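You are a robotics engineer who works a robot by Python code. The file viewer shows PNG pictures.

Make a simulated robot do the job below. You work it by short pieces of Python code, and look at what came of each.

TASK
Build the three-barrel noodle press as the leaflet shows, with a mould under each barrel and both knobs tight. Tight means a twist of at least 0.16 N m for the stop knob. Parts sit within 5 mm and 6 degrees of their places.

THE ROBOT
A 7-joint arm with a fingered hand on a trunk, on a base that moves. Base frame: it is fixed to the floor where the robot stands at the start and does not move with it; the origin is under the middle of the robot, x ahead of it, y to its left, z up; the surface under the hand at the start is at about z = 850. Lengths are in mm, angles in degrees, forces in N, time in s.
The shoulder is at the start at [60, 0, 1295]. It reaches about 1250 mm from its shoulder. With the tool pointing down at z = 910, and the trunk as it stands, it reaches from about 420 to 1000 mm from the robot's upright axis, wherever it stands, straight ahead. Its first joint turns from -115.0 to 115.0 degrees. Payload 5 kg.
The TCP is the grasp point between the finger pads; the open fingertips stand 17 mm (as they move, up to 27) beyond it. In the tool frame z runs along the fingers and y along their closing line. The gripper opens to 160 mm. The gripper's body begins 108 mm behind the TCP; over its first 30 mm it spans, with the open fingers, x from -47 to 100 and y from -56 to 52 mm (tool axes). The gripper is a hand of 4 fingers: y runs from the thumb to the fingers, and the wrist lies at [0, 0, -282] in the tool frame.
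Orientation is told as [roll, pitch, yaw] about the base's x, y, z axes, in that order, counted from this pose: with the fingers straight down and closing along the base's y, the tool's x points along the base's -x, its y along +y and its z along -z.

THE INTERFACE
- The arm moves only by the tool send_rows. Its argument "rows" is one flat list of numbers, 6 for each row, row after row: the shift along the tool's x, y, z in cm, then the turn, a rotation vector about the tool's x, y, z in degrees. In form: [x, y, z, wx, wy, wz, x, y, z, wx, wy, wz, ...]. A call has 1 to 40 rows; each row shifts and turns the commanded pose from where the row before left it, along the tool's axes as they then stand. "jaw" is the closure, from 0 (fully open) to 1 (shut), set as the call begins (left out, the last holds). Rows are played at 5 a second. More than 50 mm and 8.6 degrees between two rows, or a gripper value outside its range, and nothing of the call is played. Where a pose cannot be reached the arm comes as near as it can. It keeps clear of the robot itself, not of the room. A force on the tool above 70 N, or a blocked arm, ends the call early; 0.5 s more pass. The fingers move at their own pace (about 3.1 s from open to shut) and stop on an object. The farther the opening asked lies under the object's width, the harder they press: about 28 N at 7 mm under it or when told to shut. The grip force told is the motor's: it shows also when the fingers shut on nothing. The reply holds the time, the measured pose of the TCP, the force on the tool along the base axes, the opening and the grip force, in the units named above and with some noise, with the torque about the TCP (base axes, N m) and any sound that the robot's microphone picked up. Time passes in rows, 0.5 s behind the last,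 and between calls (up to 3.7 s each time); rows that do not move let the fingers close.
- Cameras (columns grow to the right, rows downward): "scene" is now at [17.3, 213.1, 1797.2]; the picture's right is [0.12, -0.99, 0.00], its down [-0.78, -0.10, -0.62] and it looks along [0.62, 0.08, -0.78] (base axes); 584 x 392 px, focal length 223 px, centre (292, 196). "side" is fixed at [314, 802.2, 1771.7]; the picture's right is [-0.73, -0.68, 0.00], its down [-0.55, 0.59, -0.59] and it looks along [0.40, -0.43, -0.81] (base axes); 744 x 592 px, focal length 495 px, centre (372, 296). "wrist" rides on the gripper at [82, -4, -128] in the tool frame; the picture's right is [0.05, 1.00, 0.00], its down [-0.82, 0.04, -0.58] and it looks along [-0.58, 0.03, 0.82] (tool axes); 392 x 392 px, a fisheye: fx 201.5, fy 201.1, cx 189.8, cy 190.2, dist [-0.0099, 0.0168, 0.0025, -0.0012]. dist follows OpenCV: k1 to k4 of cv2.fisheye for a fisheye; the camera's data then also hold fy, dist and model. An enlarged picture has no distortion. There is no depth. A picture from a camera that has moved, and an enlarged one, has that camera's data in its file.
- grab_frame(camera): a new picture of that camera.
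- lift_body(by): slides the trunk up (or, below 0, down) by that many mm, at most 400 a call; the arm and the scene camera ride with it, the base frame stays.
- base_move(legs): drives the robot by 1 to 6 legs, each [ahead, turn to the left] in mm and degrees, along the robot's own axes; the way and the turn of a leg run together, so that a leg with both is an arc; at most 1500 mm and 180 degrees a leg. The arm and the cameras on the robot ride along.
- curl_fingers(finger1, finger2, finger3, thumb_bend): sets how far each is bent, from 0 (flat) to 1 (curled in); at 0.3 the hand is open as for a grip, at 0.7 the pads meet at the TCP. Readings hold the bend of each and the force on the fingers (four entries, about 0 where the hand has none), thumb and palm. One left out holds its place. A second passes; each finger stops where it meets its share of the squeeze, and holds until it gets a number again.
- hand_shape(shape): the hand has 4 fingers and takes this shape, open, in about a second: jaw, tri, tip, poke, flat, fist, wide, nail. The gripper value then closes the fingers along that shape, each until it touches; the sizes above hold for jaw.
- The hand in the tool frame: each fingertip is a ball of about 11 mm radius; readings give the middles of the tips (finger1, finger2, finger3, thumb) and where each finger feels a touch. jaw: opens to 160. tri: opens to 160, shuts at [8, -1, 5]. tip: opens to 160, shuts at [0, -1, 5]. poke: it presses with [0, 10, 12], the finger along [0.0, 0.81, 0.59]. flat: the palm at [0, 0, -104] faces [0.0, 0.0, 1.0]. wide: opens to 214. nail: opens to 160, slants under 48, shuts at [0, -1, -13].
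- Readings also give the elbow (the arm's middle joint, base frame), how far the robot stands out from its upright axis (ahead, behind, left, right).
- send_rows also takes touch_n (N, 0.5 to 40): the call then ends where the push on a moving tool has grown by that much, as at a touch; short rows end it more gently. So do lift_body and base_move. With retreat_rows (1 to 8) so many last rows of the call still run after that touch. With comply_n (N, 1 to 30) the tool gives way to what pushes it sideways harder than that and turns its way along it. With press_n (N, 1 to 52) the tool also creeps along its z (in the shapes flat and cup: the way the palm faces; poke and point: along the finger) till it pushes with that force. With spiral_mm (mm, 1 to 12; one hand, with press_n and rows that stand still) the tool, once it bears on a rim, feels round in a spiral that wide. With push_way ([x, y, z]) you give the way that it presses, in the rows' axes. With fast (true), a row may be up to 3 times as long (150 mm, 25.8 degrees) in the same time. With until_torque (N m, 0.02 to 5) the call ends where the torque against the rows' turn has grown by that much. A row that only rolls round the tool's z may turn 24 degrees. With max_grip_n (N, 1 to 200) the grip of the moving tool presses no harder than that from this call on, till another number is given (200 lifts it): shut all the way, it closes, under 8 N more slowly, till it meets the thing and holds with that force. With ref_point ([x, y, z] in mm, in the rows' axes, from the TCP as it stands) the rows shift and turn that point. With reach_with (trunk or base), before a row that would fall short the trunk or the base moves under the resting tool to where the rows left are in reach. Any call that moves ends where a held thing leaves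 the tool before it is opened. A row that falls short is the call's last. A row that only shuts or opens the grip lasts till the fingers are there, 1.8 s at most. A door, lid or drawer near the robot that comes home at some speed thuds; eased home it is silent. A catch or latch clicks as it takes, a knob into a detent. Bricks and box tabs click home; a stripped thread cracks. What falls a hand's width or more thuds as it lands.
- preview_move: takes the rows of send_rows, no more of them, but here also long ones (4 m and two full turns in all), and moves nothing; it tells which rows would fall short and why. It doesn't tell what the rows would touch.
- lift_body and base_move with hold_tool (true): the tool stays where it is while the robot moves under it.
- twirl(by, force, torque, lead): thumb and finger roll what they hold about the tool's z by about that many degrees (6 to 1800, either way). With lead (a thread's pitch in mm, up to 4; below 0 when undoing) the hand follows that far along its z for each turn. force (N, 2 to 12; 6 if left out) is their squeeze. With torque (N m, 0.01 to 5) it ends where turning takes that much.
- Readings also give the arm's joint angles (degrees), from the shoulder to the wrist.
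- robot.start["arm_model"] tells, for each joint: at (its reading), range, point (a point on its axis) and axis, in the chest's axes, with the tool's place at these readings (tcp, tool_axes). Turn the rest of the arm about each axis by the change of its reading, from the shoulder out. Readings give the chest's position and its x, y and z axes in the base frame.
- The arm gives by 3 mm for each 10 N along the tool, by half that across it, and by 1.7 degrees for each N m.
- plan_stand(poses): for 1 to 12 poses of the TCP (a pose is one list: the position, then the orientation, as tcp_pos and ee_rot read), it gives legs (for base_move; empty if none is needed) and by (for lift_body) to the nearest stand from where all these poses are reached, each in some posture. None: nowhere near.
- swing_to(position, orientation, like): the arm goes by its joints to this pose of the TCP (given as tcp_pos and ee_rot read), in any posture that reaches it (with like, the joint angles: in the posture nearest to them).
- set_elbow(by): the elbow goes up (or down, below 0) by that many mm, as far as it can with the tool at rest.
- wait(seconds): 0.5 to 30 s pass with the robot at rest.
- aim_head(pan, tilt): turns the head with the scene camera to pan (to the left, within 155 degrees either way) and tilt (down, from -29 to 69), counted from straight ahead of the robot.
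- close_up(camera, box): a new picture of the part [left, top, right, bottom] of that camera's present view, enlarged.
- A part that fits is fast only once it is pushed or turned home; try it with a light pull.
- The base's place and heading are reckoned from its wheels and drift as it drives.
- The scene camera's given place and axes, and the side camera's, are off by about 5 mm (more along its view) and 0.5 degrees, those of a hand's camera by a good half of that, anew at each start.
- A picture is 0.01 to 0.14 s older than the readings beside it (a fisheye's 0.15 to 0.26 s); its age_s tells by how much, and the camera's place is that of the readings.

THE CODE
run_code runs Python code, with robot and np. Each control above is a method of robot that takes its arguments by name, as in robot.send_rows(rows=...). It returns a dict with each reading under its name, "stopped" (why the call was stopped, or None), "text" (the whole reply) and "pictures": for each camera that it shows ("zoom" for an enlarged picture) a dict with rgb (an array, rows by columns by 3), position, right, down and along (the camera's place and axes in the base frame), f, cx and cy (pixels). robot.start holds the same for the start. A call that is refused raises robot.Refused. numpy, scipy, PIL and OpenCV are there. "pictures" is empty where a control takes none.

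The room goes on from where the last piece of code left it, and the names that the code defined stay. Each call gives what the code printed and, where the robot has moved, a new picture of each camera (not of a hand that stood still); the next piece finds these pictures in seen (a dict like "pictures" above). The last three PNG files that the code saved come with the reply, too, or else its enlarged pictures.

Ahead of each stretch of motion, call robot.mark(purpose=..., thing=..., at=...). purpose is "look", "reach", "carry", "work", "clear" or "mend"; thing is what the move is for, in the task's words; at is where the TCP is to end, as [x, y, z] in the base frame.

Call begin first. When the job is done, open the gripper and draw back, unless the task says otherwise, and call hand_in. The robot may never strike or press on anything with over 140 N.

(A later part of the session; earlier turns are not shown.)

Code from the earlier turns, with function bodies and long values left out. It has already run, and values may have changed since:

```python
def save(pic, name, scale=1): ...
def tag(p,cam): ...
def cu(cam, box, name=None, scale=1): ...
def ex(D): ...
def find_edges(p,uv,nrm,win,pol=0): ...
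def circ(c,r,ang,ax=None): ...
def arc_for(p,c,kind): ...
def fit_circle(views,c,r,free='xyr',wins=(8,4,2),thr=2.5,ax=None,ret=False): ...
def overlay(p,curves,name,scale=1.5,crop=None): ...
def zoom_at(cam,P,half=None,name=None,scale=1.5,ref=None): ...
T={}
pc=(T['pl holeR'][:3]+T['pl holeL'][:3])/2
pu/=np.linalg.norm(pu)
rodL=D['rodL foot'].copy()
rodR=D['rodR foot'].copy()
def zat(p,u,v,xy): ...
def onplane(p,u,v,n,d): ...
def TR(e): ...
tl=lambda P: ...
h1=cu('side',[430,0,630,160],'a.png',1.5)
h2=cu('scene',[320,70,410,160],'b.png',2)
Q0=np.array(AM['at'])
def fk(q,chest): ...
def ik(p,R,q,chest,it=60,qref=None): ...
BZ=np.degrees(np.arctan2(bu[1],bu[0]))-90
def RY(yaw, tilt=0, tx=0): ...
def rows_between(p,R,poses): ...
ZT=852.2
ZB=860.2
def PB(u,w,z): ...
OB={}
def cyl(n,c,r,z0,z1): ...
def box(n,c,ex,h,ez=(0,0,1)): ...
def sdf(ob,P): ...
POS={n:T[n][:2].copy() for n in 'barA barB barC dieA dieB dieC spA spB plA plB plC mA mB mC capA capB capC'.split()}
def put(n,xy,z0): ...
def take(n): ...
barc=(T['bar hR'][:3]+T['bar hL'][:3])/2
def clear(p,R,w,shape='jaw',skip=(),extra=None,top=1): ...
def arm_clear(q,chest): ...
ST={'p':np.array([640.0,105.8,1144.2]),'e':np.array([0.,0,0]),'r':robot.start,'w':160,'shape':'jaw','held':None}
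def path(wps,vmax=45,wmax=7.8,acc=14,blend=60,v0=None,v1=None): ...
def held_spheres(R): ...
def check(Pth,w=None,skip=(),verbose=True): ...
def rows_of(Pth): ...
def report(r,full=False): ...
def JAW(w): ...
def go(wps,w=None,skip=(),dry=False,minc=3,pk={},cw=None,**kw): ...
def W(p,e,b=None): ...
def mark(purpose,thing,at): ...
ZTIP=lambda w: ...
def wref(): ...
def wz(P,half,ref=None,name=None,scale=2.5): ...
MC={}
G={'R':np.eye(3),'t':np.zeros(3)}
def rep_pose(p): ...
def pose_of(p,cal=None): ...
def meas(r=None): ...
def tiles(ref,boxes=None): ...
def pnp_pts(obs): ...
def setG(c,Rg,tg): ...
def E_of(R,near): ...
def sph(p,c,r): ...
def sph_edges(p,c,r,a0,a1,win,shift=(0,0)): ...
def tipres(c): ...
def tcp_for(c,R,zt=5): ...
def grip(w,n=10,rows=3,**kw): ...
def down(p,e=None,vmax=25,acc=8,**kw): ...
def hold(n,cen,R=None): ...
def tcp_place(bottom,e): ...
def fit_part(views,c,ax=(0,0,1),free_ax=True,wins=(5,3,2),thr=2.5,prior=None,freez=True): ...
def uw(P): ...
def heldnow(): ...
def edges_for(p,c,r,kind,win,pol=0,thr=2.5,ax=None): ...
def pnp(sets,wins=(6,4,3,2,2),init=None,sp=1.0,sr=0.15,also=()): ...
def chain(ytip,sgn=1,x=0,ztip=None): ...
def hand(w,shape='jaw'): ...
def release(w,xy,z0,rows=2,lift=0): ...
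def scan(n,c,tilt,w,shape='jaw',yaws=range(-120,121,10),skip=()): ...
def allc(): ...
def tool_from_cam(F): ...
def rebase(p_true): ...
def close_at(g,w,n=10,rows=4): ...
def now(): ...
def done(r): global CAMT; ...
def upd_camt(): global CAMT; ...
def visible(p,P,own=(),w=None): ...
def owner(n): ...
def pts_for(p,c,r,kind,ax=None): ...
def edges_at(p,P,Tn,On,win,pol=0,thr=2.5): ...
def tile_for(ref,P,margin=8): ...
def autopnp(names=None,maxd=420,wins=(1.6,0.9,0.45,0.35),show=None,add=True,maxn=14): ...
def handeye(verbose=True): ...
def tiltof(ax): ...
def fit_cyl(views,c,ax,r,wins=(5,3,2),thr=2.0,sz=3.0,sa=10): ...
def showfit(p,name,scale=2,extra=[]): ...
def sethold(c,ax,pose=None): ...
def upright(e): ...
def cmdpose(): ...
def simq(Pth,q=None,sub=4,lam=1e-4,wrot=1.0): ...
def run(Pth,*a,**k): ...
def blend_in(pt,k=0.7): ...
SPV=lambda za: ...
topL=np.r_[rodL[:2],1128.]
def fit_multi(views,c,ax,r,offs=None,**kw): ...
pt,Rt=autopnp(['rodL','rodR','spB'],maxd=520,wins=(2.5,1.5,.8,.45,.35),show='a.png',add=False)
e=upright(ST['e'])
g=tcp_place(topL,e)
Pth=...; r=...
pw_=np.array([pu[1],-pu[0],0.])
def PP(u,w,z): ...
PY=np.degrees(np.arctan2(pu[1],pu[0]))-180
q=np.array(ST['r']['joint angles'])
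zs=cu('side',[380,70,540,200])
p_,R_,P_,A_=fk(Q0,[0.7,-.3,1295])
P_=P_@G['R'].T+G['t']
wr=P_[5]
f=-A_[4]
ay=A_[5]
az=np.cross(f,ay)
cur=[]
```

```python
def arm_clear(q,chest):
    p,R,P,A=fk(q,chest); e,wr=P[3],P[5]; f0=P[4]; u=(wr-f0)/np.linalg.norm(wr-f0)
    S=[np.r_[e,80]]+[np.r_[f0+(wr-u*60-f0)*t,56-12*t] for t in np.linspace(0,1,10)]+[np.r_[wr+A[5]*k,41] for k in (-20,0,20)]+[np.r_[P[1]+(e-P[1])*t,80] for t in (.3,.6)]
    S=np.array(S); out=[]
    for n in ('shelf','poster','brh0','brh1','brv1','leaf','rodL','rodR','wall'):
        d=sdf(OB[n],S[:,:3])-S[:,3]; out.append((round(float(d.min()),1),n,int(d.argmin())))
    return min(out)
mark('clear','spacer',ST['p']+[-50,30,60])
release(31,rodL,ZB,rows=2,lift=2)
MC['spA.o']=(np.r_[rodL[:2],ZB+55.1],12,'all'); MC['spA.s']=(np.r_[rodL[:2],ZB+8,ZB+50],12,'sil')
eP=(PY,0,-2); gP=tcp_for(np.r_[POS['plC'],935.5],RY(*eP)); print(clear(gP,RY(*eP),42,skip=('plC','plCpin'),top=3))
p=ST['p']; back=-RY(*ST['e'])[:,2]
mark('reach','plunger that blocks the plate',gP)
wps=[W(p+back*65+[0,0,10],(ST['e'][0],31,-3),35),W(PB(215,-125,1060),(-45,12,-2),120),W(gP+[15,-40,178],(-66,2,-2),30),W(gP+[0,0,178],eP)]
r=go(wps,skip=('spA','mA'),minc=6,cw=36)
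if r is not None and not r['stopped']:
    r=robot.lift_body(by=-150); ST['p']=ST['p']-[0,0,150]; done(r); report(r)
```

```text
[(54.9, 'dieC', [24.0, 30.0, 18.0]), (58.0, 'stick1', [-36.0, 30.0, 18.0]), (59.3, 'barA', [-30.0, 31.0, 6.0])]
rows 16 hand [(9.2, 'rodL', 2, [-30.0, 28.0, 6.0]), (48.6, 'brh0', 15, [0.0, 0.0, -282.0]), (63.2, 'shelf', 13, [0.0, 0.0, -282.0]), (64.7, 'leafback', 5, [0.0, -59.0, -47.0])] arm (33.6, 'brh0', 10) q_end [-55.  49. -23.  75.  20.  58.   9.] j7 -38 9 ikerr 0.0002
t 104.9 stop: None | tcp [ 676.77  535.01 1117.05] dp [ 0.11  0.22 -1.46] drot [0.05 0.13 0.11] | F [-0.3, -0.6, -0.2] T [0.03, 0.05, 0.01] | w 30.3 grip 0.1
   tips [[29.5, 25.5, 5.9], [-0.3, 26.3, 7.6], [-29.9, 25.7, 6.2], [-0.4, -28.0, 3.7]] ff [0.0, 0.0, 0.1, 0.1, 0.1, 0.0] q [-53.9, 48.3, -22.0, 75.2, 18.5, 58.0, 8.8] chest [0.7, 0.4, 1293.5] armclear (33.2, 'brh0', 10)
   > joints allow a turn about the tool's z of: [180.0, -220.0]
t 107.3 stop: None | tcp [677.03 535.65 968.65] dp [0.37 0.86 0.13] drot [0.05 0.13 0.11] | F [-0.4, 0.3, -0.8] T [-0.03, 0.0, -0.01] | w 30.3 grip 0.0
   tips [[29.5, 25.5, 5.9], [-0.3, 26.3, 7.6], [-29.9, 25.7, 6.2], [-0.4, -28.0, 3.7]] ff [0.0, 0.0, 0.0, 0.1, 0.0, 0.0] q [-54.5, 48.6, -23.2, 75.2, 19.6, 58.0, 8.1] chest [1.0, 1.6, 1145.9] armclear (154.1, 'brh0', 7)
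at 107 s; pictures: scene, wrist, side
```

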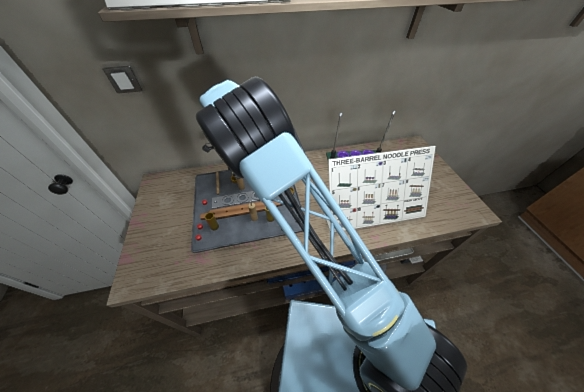

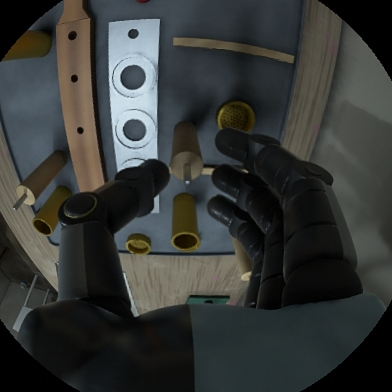

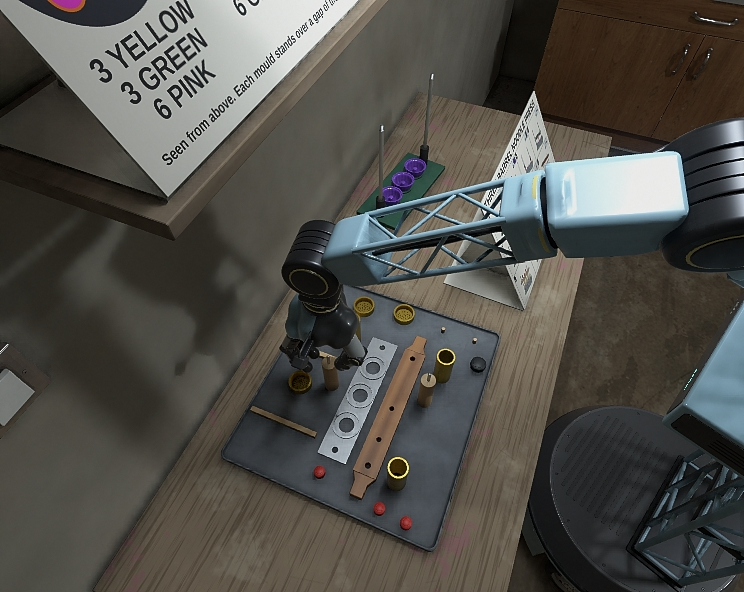

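```python
pt,Rt=autopnp(wins=(2.5,1.5,.8,.45,.35)); print(meas()[0],now()[0])
blend_in(pt)
run(np.r_[[np.r_[ST['p'],ST['e']]],path([W(gP+[0,0,18],eP,5),W(gP,eP)],vmax=10,acc=6,v1=3)],w=44,quiet=True)
r=grip(15,8,rows=4)
za=cu('wrist',[140,105,240,205]); pn,Rn=now()
PLV=lambda za:[(za,'c',94.6,13.96,[(-70,70),(110,150),(210,250)]),(za,'s',5,50,13.96),(za,'c',0.8,13.96,[(-60,60)])]
c,ax=fit_multi(PLV(za),pn+Rn@(RY(*eP).T@(np.r_[POS['plC'],ZT]-gP)),[0,0,1],14,wins=(8,4,2)); showfit(za,'a.png',2)
hold('plC',c); sethold(c,ax); ST['w']=22; print(ST['hb'],ST['hax'])
```

```text
autopnp ['plC', 'dieC', 'plate.h1', 'plate.pl holeL', 'barA', 'plate.h0', 'plB', 'beam.bar h1', 'beam.bar hM', 'barB', 'plA', 'dieA', 'dieB'] 
  adj [-1.41  0.88 -1.23  0.13  0.21  0.24] med 0.2 1369 1387 tool [677.95 536.64 970.38] vs cam [-0.91 -0.09  1.3 ] vs cmd [1.29 1.85 1.87] e [-69.61  -0.18  -2.24]
[677.03 535.65 968.65] [678.86 536.73 969.08]
t 110.8 stop: None | tcp [675.86 534.48 936.75] dp [-0.81 -0.31 -3.76] drot [0.05 0.13 0.11] | F [1.1, 0.8, 0.1] T [-0.03, -0.04, -0.01] | w 21.1 grip 8.3
   tips [[30.4, 17.6, 4.2], [-0.4, 24.3, 7.8], [-29.8, 17.7, 5.6], [-0.1, -21.9, 2.8]] ff [0.0, 5.1, 0.1, 0.0, 5.0, 0.0] q [-54.2, 50.1, -22.3, 76.3, 19.9, 55.3, 7.8] chest [0.9, 1.5, 1145.8] armclear (158.5, 'wall', 11)
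   > mean force: [-0.05, -0.08, 0.06]
   > touch: [-, [0.1, 15.8, 5.8], -, [-0.5, -11.8, 4.0]]
   > joints allow a turn about the tool's z of: [190.0, -220.0]
cyl [674.24 532.59 850.96] uw [ 577.83 -163.23  850.96] tilt(u,w) [0.43 3.74] med 0.19 165 176 [75, 60, 41] sd [0.07 0.08 0.22 0.05 0.06]
[-1.05 -5.64 86.57] [-0.    0.1  -0.99]
at 111 s; pictures: scene, wrist, side, a.png
```

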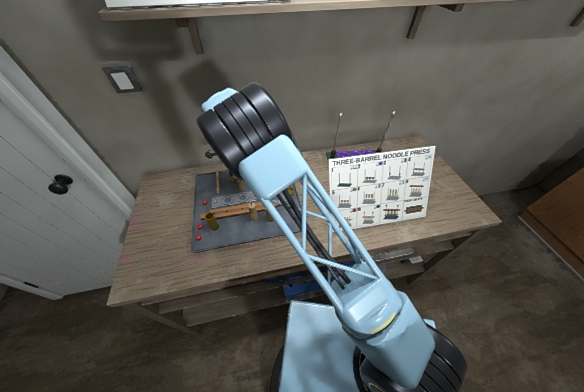

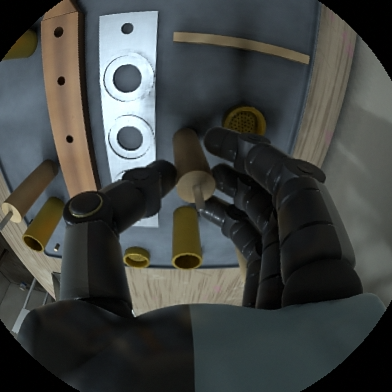

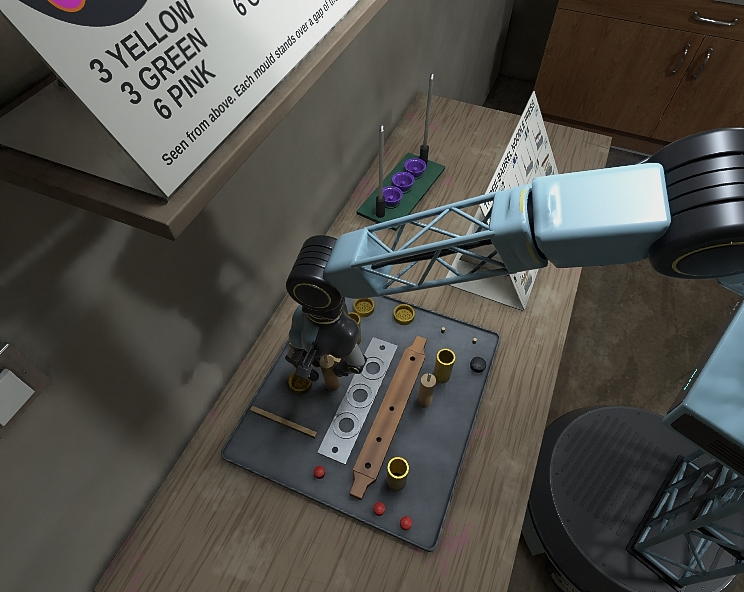

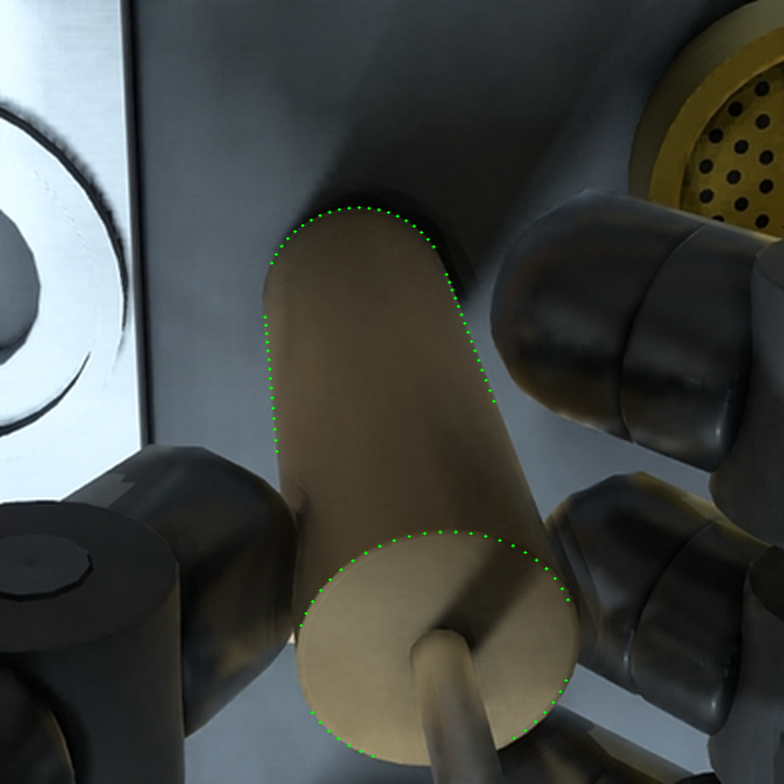

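```python
ST['p'][2]-=1.7
spot=np.array([668.,690.]); e=upright(ST['e']); g=tcp_place(np.r_[spot,ZT],e); print(e,g)
mark('carry','plunger that blocks the plate',g)
p=ST['p']
r=go([W(p+[0,0,38],ST['e'],22),W(g+[0,0,38],e,22),W(g+[0,0,7],e)],skip=('table','plate'),minc=3,pk=dict(vmax=35,v1=4))
za=cu('wrist',[140,105,240,205]); pn,Rn=now()
c,ax=fit_multi(PLV(za),pn+Rn@ST['hb'],Rn@ST['hax'],14,wins=(8,4,2)); showfit(za,'a.png',2)
if np.abs(tiltof(ax)).max()<2.5:
    r=run(path([W(ST['p']-[0,0,12],ST['e'])],vmax=3,acc=3),touch_n=1.5)
    za=cu('wrist',[140,105,240,205]); pn,Rn=now()
    c,ax=fit_multi(PLV(za),pn+Rn@ST['hb'],Rn@ST['hax'],14,wins=(8,4,2))
```

```text
[-69.78   0.04  -5.79] [664.69 689.96 938.89]
rows 9 hand [(20.3, 'stick2', 8, [-5.0, -6.0, 76.0]), (29.6, 'dieC', 0, [0.0, -1.0, 76.0])] arm (130.3, 'wall', 11) q_end [-60.  61. -23.  54.  19.  63.  20.] j7 8 20 ikerr 0.0
t 113.1 stop: None | tcp [662.35 690.01 947.23] dp [-2.34  0.05  1.33] drot [0.06 0.23 0.11] | F [-0.3, 0.6, 0.3] T [-0.04, 0.0, -0.03] | w 18.2 grip 7.8
   tips [[30.3, 16.1, 4.8], [-0.4, 24.3, 7.8], [-29.6, 16.3, 5.5], [0.7, -21.1, 4.7]] ff [0.1, 6.4, 0.0, 0.0, 6.4, 0.0] q [-59.4, 60.2, -22.7, 54.4, 18.8, 63.3, 20.1] chest [0.1, 0.8, 1144.9] armclear (132.3, 'wall', 11)
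   > touch: [-, [-0.3, 15.6, 5.7], -, [-0.3, -10.5, 4.5]]
   > joints allow a turn about the tool's z of: [160.0, -220.0]
cyl [668.7  691.67 860.24] uw [ 734.81 -136.85  860.24] tilt(u,w) [-0.15 -1.1 ] med 0.23 155 176 [75, 60, 41] sd [0.07 0.08 0.23 0.05 0.06]
t 114.7 stop: stopped in row 5: the force on the tool changed by as much as was asked; the commanded pose now lies on the row's line, as far along as the tool got | tcp [664.53 690.72 936.72] dp [-1.    0.05  1.  ] drot [-0.    0.1   0.01] | F [-0.6, 0.0, 2.3] T [0.01, 0.03, 0.01] | w 18.2 grip 7.9
   tips [[30.3, 16.1, 4.8], [0.4, 25.3, 6.8], [-29.6, 16.3, 5.5], [0.7, -21.1, 4.7]] ff [0.0, 6.9, 0.0, 0.0, 6.7, 0.0] q [-59.3, 60.8, -22.5, 54.3, 18.8, 62.7, 20.2] chest [0.1, 0.8, 1144.9] armclear (131.4, 'wall', 11)
   > touch: [-, [-0.2, 16.9, 5.8], -, [0.8, -10.9, 5.3]]
   > joints allow a turn about the tool's z of: [160.0, -220.0]
   > stopped in row 5: the force on the tool changed by as much as was asked; the commanded pose now lies on the row's line, as far along as the tool got
cyl [669.63 690.66 852.23] uw [ 733.63 -136.14  852.23] tilt(u,w) [ 0.38 -0.54] med 0.23 160 176 [75, 60, 41] sd [0.07 0.08 0.21 0.05 0.06]
at 115 s; pictures: scene, wrist, side, a.png
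```

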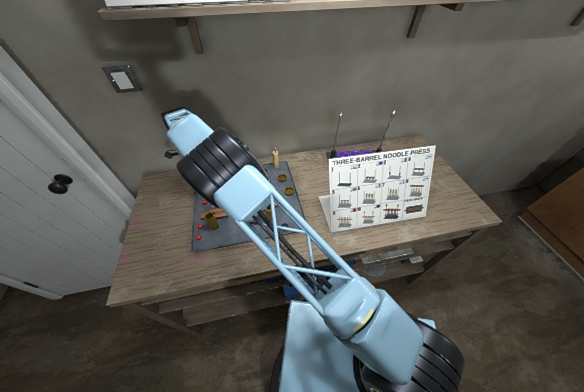

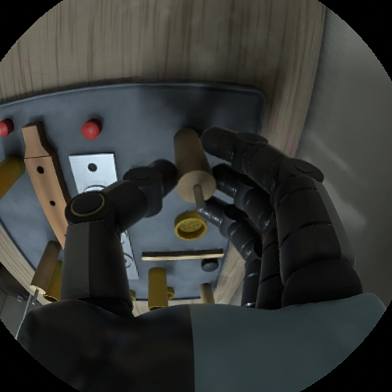

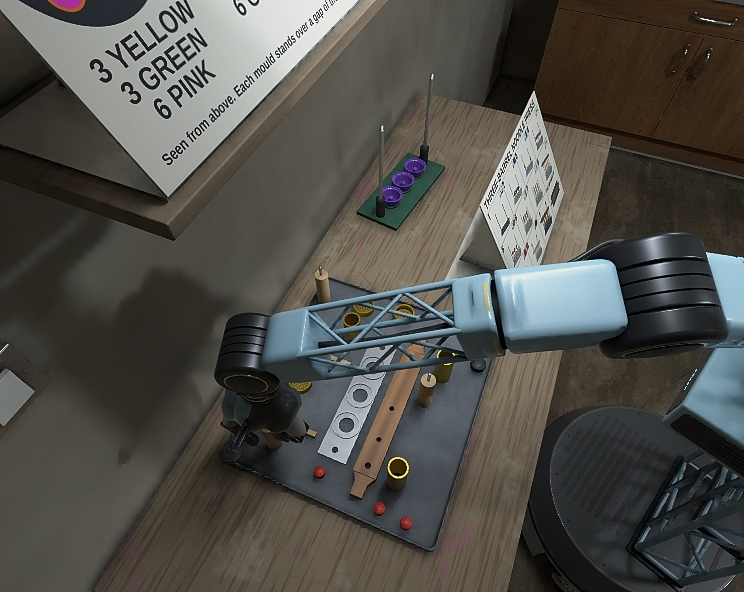

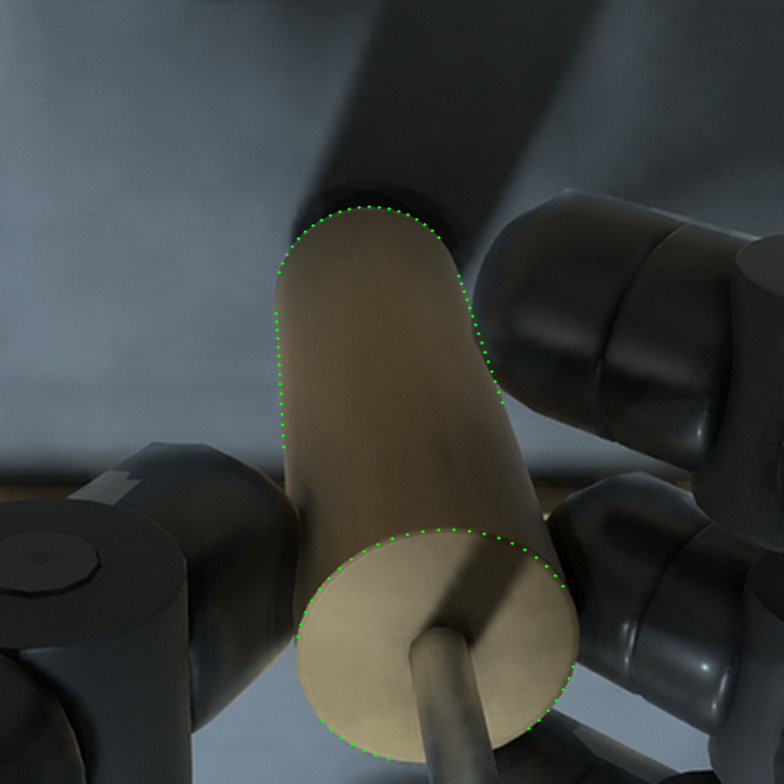

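```python
POS['plC']=c[:2].copy(); T['plC'][:2]=c[:2]
MC.pop('plC.o'); MC.pop('plC.s')
mark('clear','plunger that blocks the plate',ST['p']-pu*50)
release(63,POS['plC'],ZT,rows=3,lift=1)
eT=(PY,0,0); gT=PP(-1.5,0,ZT+19.5)
mark('reach','plate',gT)
p=ST['p']
r=go([W(p-pu*62+[0,0,3],(PY,0,-3),35),W(gT+pw_*16+[0,0,48],eT,22),W(gT+pw_*15+[0,0,20],eT)],minc=4,pk=dict(vmax=35,v1=3),still=2)
pt,Rt=autopnp(wins=(2.5,1.5,.8,.45,.35),show='a.png'); print(meas()[0],now()[0])
```

```text
rows 9 hand [(11.7, 'plate', 8, [6.0, -44.0, 16.0]), (12.2, 'plC', 2, [30.0, 42.0, 6.0]), (14.3, 'stick1', 7, [-36.0, 41.0, 18.0]), (42.1, 'dieC', 5, [-6.0, 41.0, 18.0])] arm (123.0, 'wall', 11) q_end [-55.  50. -21.  84.  20.  50.   8.] j7 8 20 ikerr 0.0
t 119.4 stop: None | tcp [628.3  516.27 891.94] dp [-3.22 -2.51  0.24] drot [ 0.1  -0.28  0.21] | F [0.3, -0.3, -0.3] T [0.0, -0.03, 0.03] | w 61.9 grip 0.1
   tips [[29.6, 41.5, 5.8], [-0.1, 43.1, 7.0], [-30.4, 42.1, 6.3], [0.4, -44.4, 4.4]] ff [0.0, 0.0, 0.0, 0.0, 0.1, 0.0] q [-55.1, 48.8, -20.2, 85.0, 19.7, 49.3, 7.8] chest [0.7, 0.3, 1145.2] armclear (200.5, 'wall', 11)
   > mean force: [-0.09, -0.49, -0.32]
   > joints allow a turn about the tool's z of: [190.0, -230.0]
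autopnp ['plate.h1', 'beam.bar h1', 'plate.h0', 'beam.bar hM', 'dieC', 'plB', 'plate.h-1', 'barA', 'beam.bar hR', 'plate.pl holeR', 'dieB'] 
  adj [ 0.45  0.61 -0.41  0.09 -0.07  0.16] med 0.24 724 757 tool [629.73 517.58 893.17] vs cam [0.28 0.05 0.57] vs cmd [-1.79 -1.19  1.47] e [-69.59  -0.03  -0.43]
[628.3  516.27 891.94] [629.45 517.53 892.6 ]
at 119 s; pictures: scene, wrist, side, a.png
```

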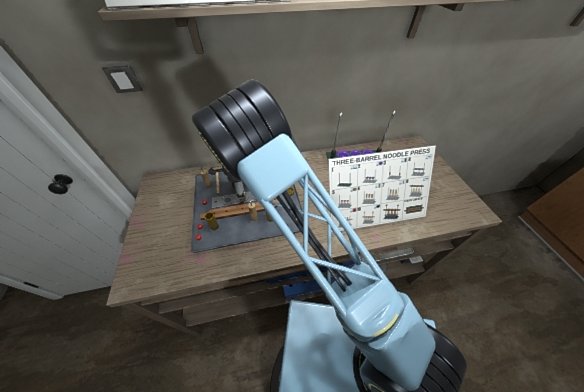

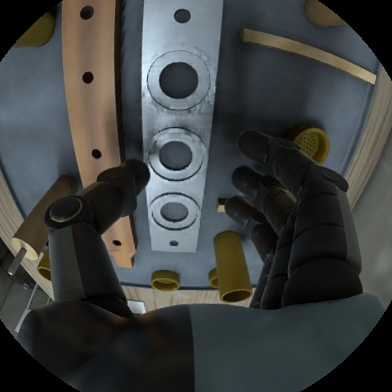

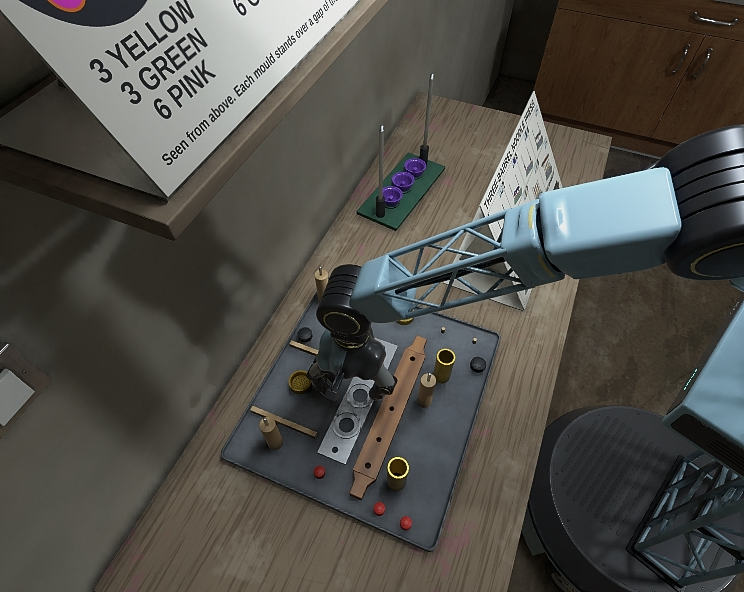

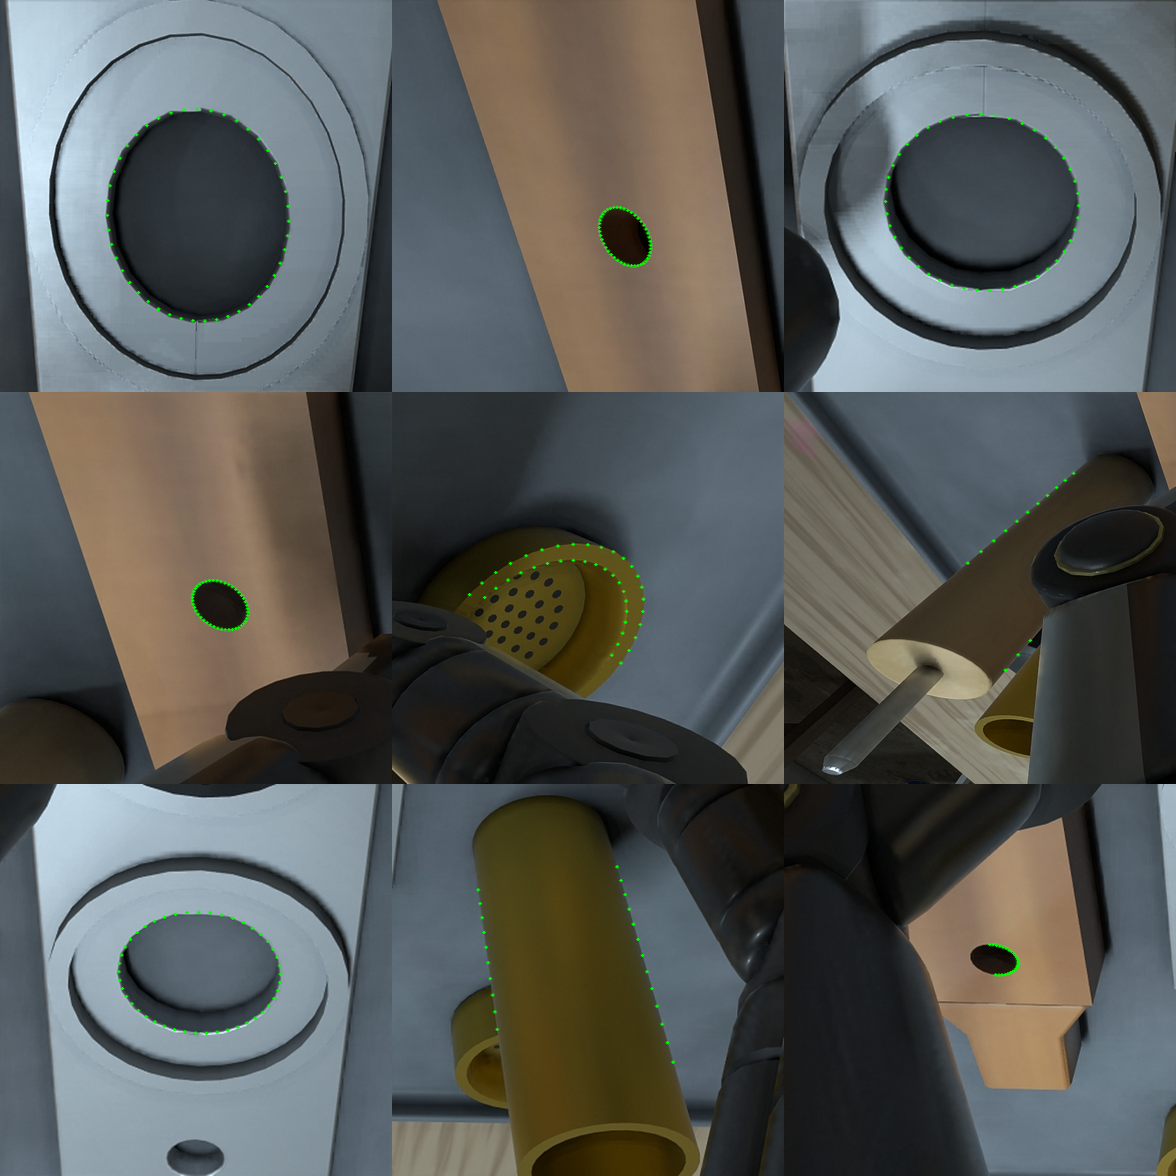

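```python
blend_in(pt,0.6)
mark('reach','plate',gT)
r=run(path([W(gT+pw_*14+[0,0,11],eT,4),W(gT-pw_*2.5+[0,0,5.5],eT)],vmax=5,acc=4,v1=3),touch_n=7,max_grip_n=18)
if not r['stopped']:
    r=run(path([W(gT+[0,0,2],eT,1),W(gT+[0,0,-5],eT)],vmax=2.5,acc=2.5),touch_n=5)
za=cu('wrist',[100,110,280,250],'a.png',2.5)
```

```text
t 121.2 stop: None | tcp [615.55 512.82 875.57] dp [ 0.45  0.09 -1.63] drot [ 0.13 -0.37  0.21] | F [-0.1, -0.4, 0.4] T [-0.01, -0.05, 0.01] | w 62.5 grip 0.1
   tips [[29.6, 41.5, 5.8], [-0.1, 43.1, 7.0], [-30.4, 42.1, 6.3], [0.4, -44.4, 4.4]] ff [0.0, 0.0, 0.1, 0.1, 0.3, 0.1] q [-55.6, 48.7, -19.6, 87.8, 20.0, 46.6, 7.8] chest [0.5, 0.2, 1145.2] armclear (216.4, 'wall', 11)
   > touch: [-, -, -, [1.2, -56.1, 6.8]]
   > joints allow a turn about the tool's z of: [190.0, -230.0]
t 122.9 stop: stopped in row 6: the force on the tool changed by as much as was asked; the commanded pose now lies on the row's line, as far along as the tool got | tcp [617.45 514.32 871.96] dp [ 0.45  0.09 -1.  ] drot [ 0.1  -0.28  0.21] | F [1.0, 0.2, 0.3] T [0.0, 0.02, 0.0] | w 63.1 grip 0.1
   tips [[29.6, 41.5, 5.8], [-0.5, 42.1, 5.7], [-30.4, 42.1, 6.3], [0.3, -44.6, 4.4]] ff [0.1, 0.0, 0.2, 0.0, 0.9, 0.1] q [-55.3, 49.3, -19.4, 87.1, 20.0, 46.7, 7.8] chest [0.6, 0.2, 1145.1] armclear (212.4, 'wall', 11)
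   > touch: [-, -, -, [2.3, -50.2, 17.1]]
   > joints allow a turn about the tool's z of: [190.0, -230.0]
   > stopped in row 6: the force on the tool changed by as much as was asked; the commanded pose now lies on the row's line, as far along as the tool got
at 123 s; pictures: scene, wrist, side, a.png
```

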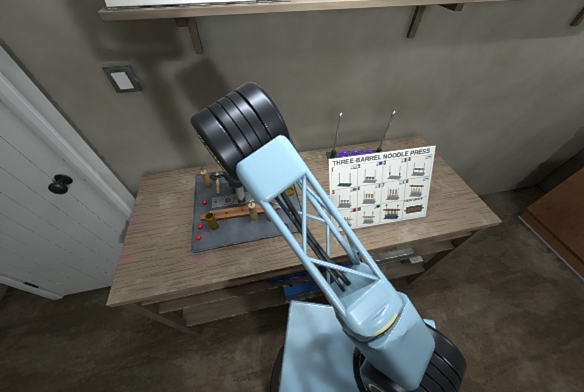

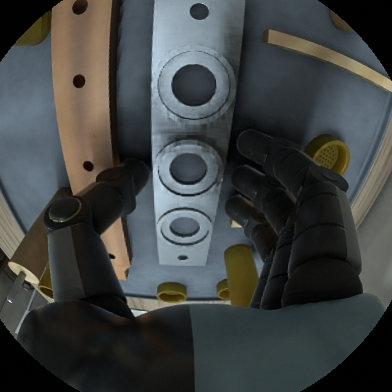

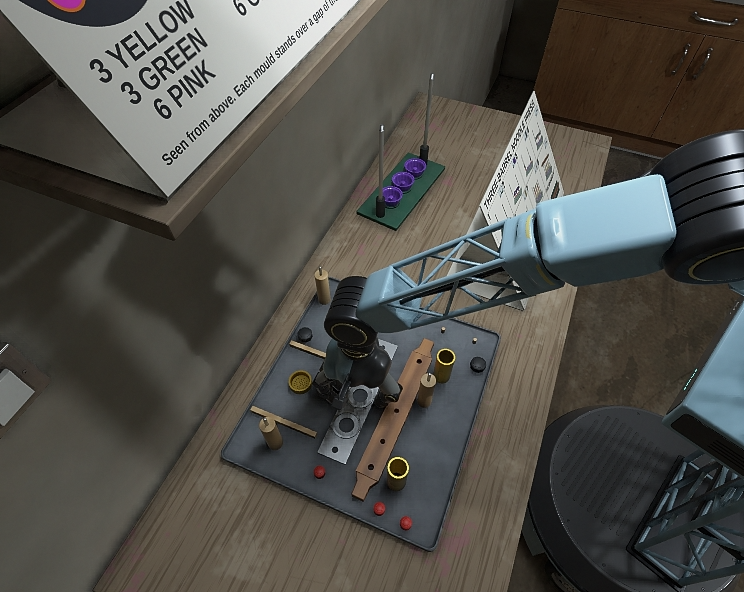

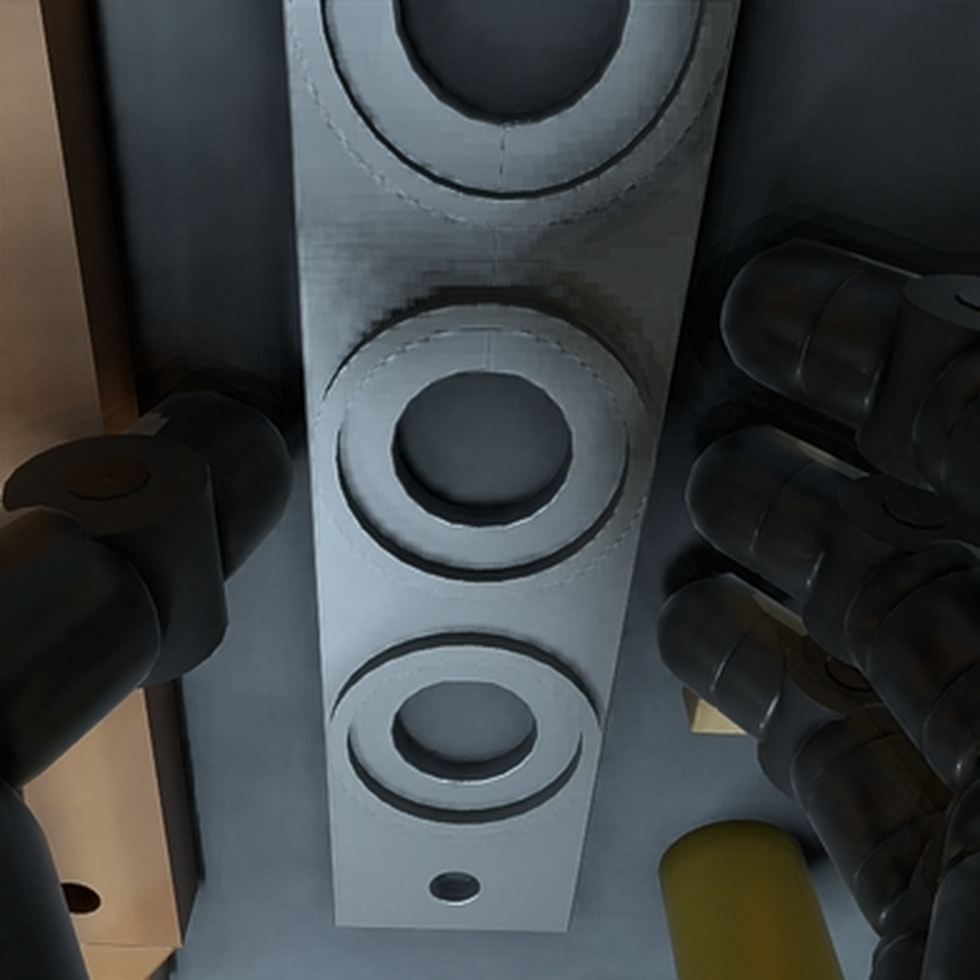

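```python
for k in list(MC):
    if k.startswith('beam'): MC.pop(k)
pt,Rt=autopnp(wins=(2,1.2,.6,.4)); print(pt-gT,(pt-PP(0,0,0))@pu,(pt-PP(0,0,0))@pw_)
zs=cu('side',[340,330,480,510]); save(zs,'a.png',1.5)
zs2=zoom_at('side',PP(0,-45,860),half=31,name='b.png')
```

```text
autopnp ['plate.h1', 'plate.h0', 'dieC', 'plB', 'plate.h-1', 'barA', 'plate.pl holeR'] 
  adj [ 0.52 -0.59  0.21 -0.09 -0.11  0.02] med 0.22 476 487 tool [618.77 514.98 872.29] vs cam [ 0.16  0.25 -0.39] vs cmd [ 1.78  0.76 -0.68] e [-69.61   0.11  -0.37]
[1.33 1.39 0.59] -0.6556102266724987 1.728150315222967
at 123 s; pictures: a.png, b.png
```

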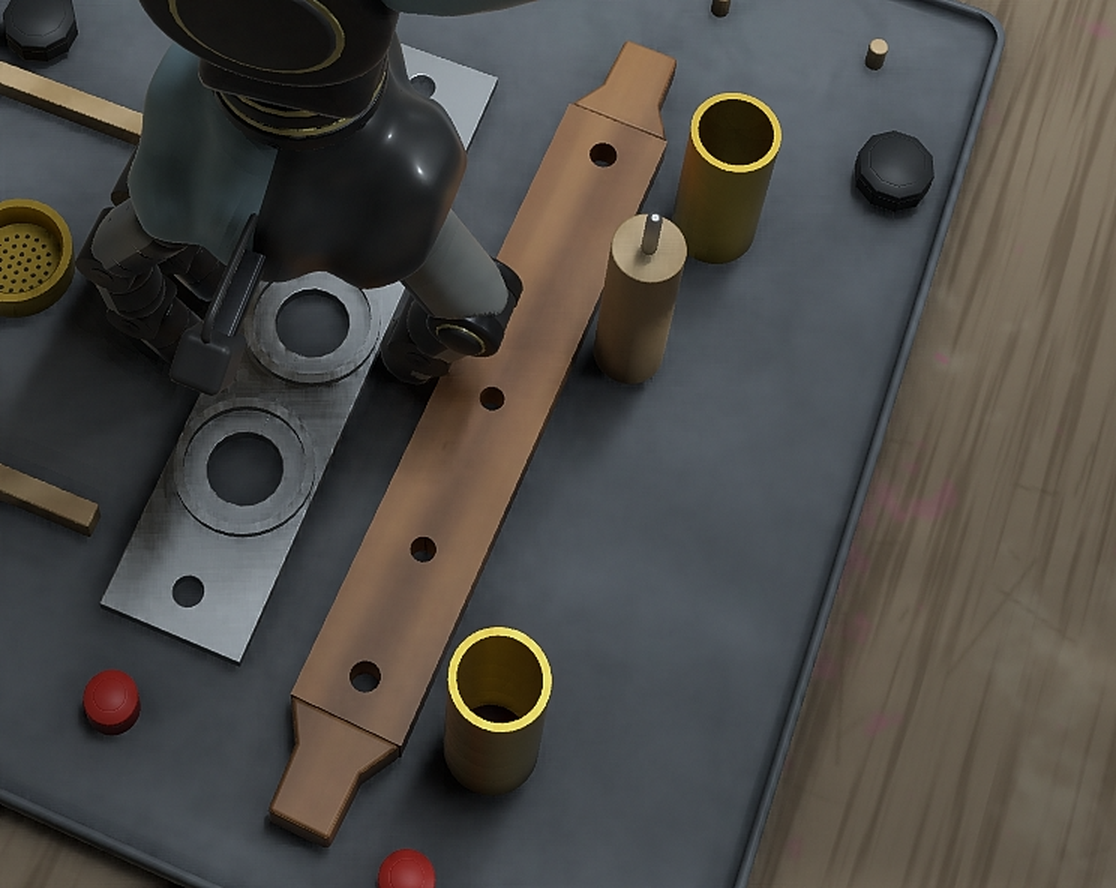

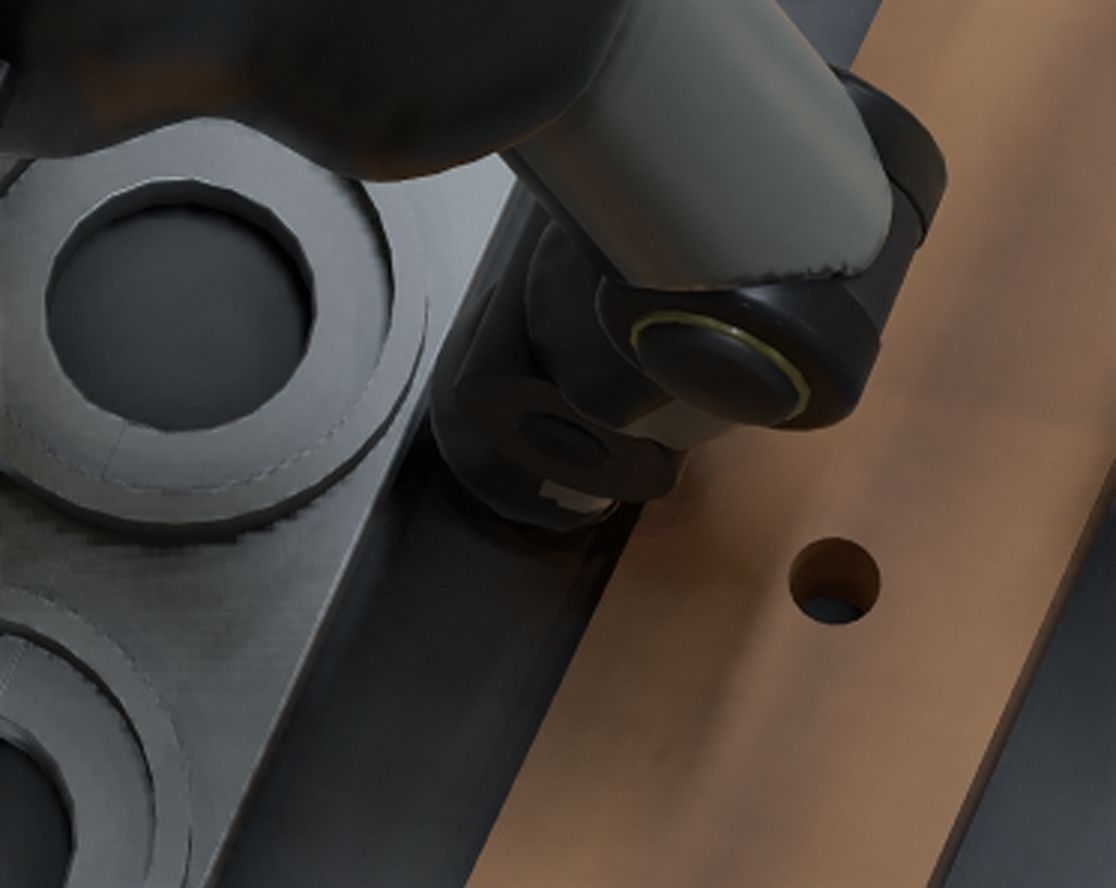

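```python
rebase(pt)
mark('reach','plate',ST['p'])
r=run([np.r_[ST['p'],ST['e']]]*3,press_n=6,max_grip_n=14)
r=robot.curl_fingers(finger2=0.65,thumb_bend=0.65); done(r); report(r); print(r['bend'])
za=cu('wrist',[100,110,280,250],'a.png',2.5)
```

```text
t 123.6 stop: None | tcp [617.55 514.32 871.86] dp [-1.   -0.66 -0.32] drot [ 0.1  -0.28  0.21] | F [-0.7, -0.7, 5.8] T [-0.05, 0.06, 0.02] | w 63.1 grip 0.0
   tips [[29.6, 41.5, 5.8], [-0.5, 42.1, 5.7], [-30.4, 42.1, 6.3], [0.3, -44.6, 4.4]] ff [0.1, 1.2, 1.2, 0.1, 2.9, 0.0] q [-55.3, 49.4, -19.4, 87.0, 19.9, 46.8, 7.9] chest [0.4, -0.0, 1145.3] armclear (212.2, 'wall', 11)
   > mean force: [-0.74, -0.31, 3.41]
   > touch: [-, [0.8, 42.4, 19.4], [-28.2, 42.0, 18.8], [1.6, -49.7, 18.2]]
   > joints allow a turn about the tool's z of: [190.0, -230.0]
t 124.5 stop: None | tcp [616.54 512.22 872.27] dp [-2.01 -2.76  0.08] drot [0.09 0.04 0.41] | F [-1.3, 1.0, 9.8] T [0.0, 0.03, -0.04] | w 72.0 grip 5.2
   tips [[29.6, 41.5, 5.8], [0.5, 40.5, 8.0], [-30.4, 42.1, 6.3], [0.4, -40.7, 5.8]] ff [0.0, 5.2, 0.0, 0.0, 5.3, 0.0] q [-55.2, 49.3, -19.3, 86.9, 20.0, 47.1, 7.8] chest [-0.3, -0.3, 1145.8] armclear (212.4, 'wall', 11)
   > mean force: [-1.28, -0.31, 7.54]
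   > touch: [-, [-0.4, 39.8, 19.7], -, [0.0, -42.6, 17.6]]
[0.54, 0.55, 0.54, 0.58]
at 125 s; pictures: scene, wrist, side, a.png
```

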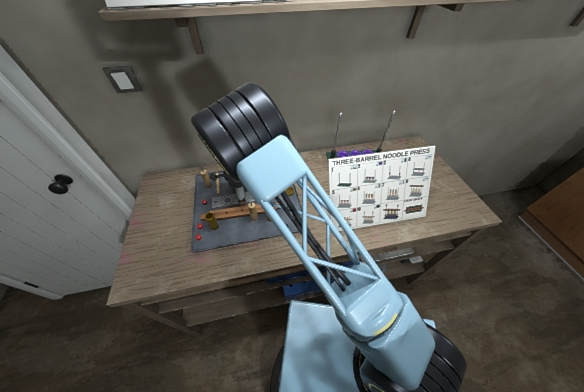

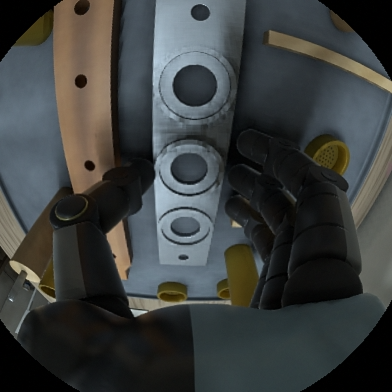

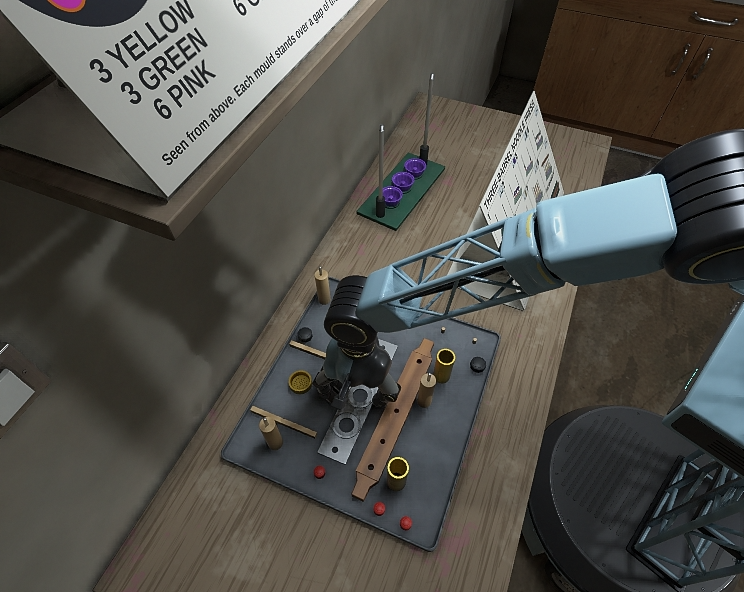

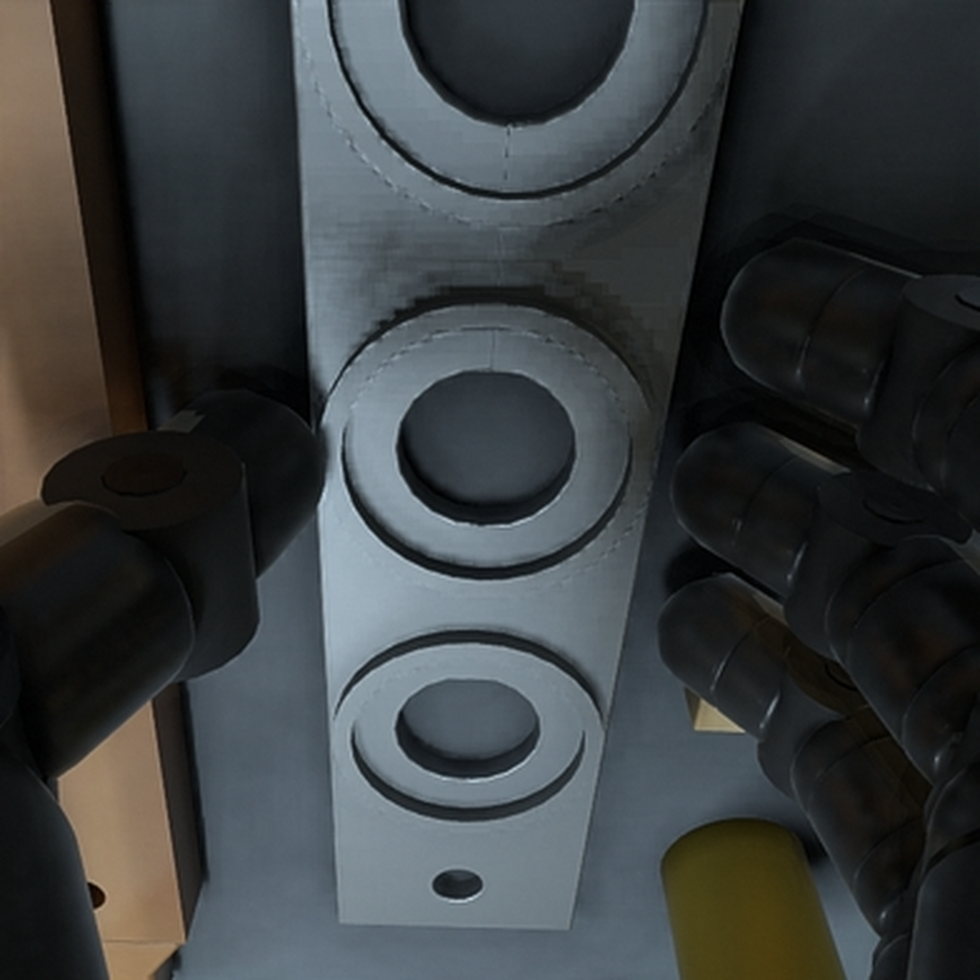

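```python
r=run([np.r_[ST['p'],ST['e']]]*6,press_n=1); print(r['bend'])
za=cu('wrist',[100,110,280,250],'a.png',2.5)
```

```text
t 125.7 stop: stopped in row 4: the held thing left the tool; the commanded pose is now the measured one | tcp [615.75 514.32 874.57] dp [-1.   -1.    0.08] drot [ 0.06 -0.19  0.21] | F [-1.4, -1.0, 1.9] T [0.06, 0.01, -0.05] | w 68.7 grip 0.9
   tips [[29.6, 41.5, 5.8], [0.8, 42.3, 8.3], [-30.4, 42.1, 6.3], [0.3, -36.2, 6.0]] ff [0.1, 1.3, 0.0, 0.0, 0.7, 0.0] q [-55.3, 49.1, -19.4, 87.2, 19.9, 46.9, 7.8] chest [0.1, -0.0, 1145.6] armclear (213.4, 'wall', 11)
   > mean force: [-0.78, -0.66, 4.76]
   > touch: [-, [1.7, 43.2, 21.0], -, [2.3, -26.6, 9.9]]
   > joints allow a turn about the tool's z of: [190.0, -230.0]
   > stopped in row 4: the held thing left the tool; the commanded pose is now the measured one
[0.54, 0.54, 0.54, 0.6]
at 126 s; pictures: scene, wrist, side, a.png
```

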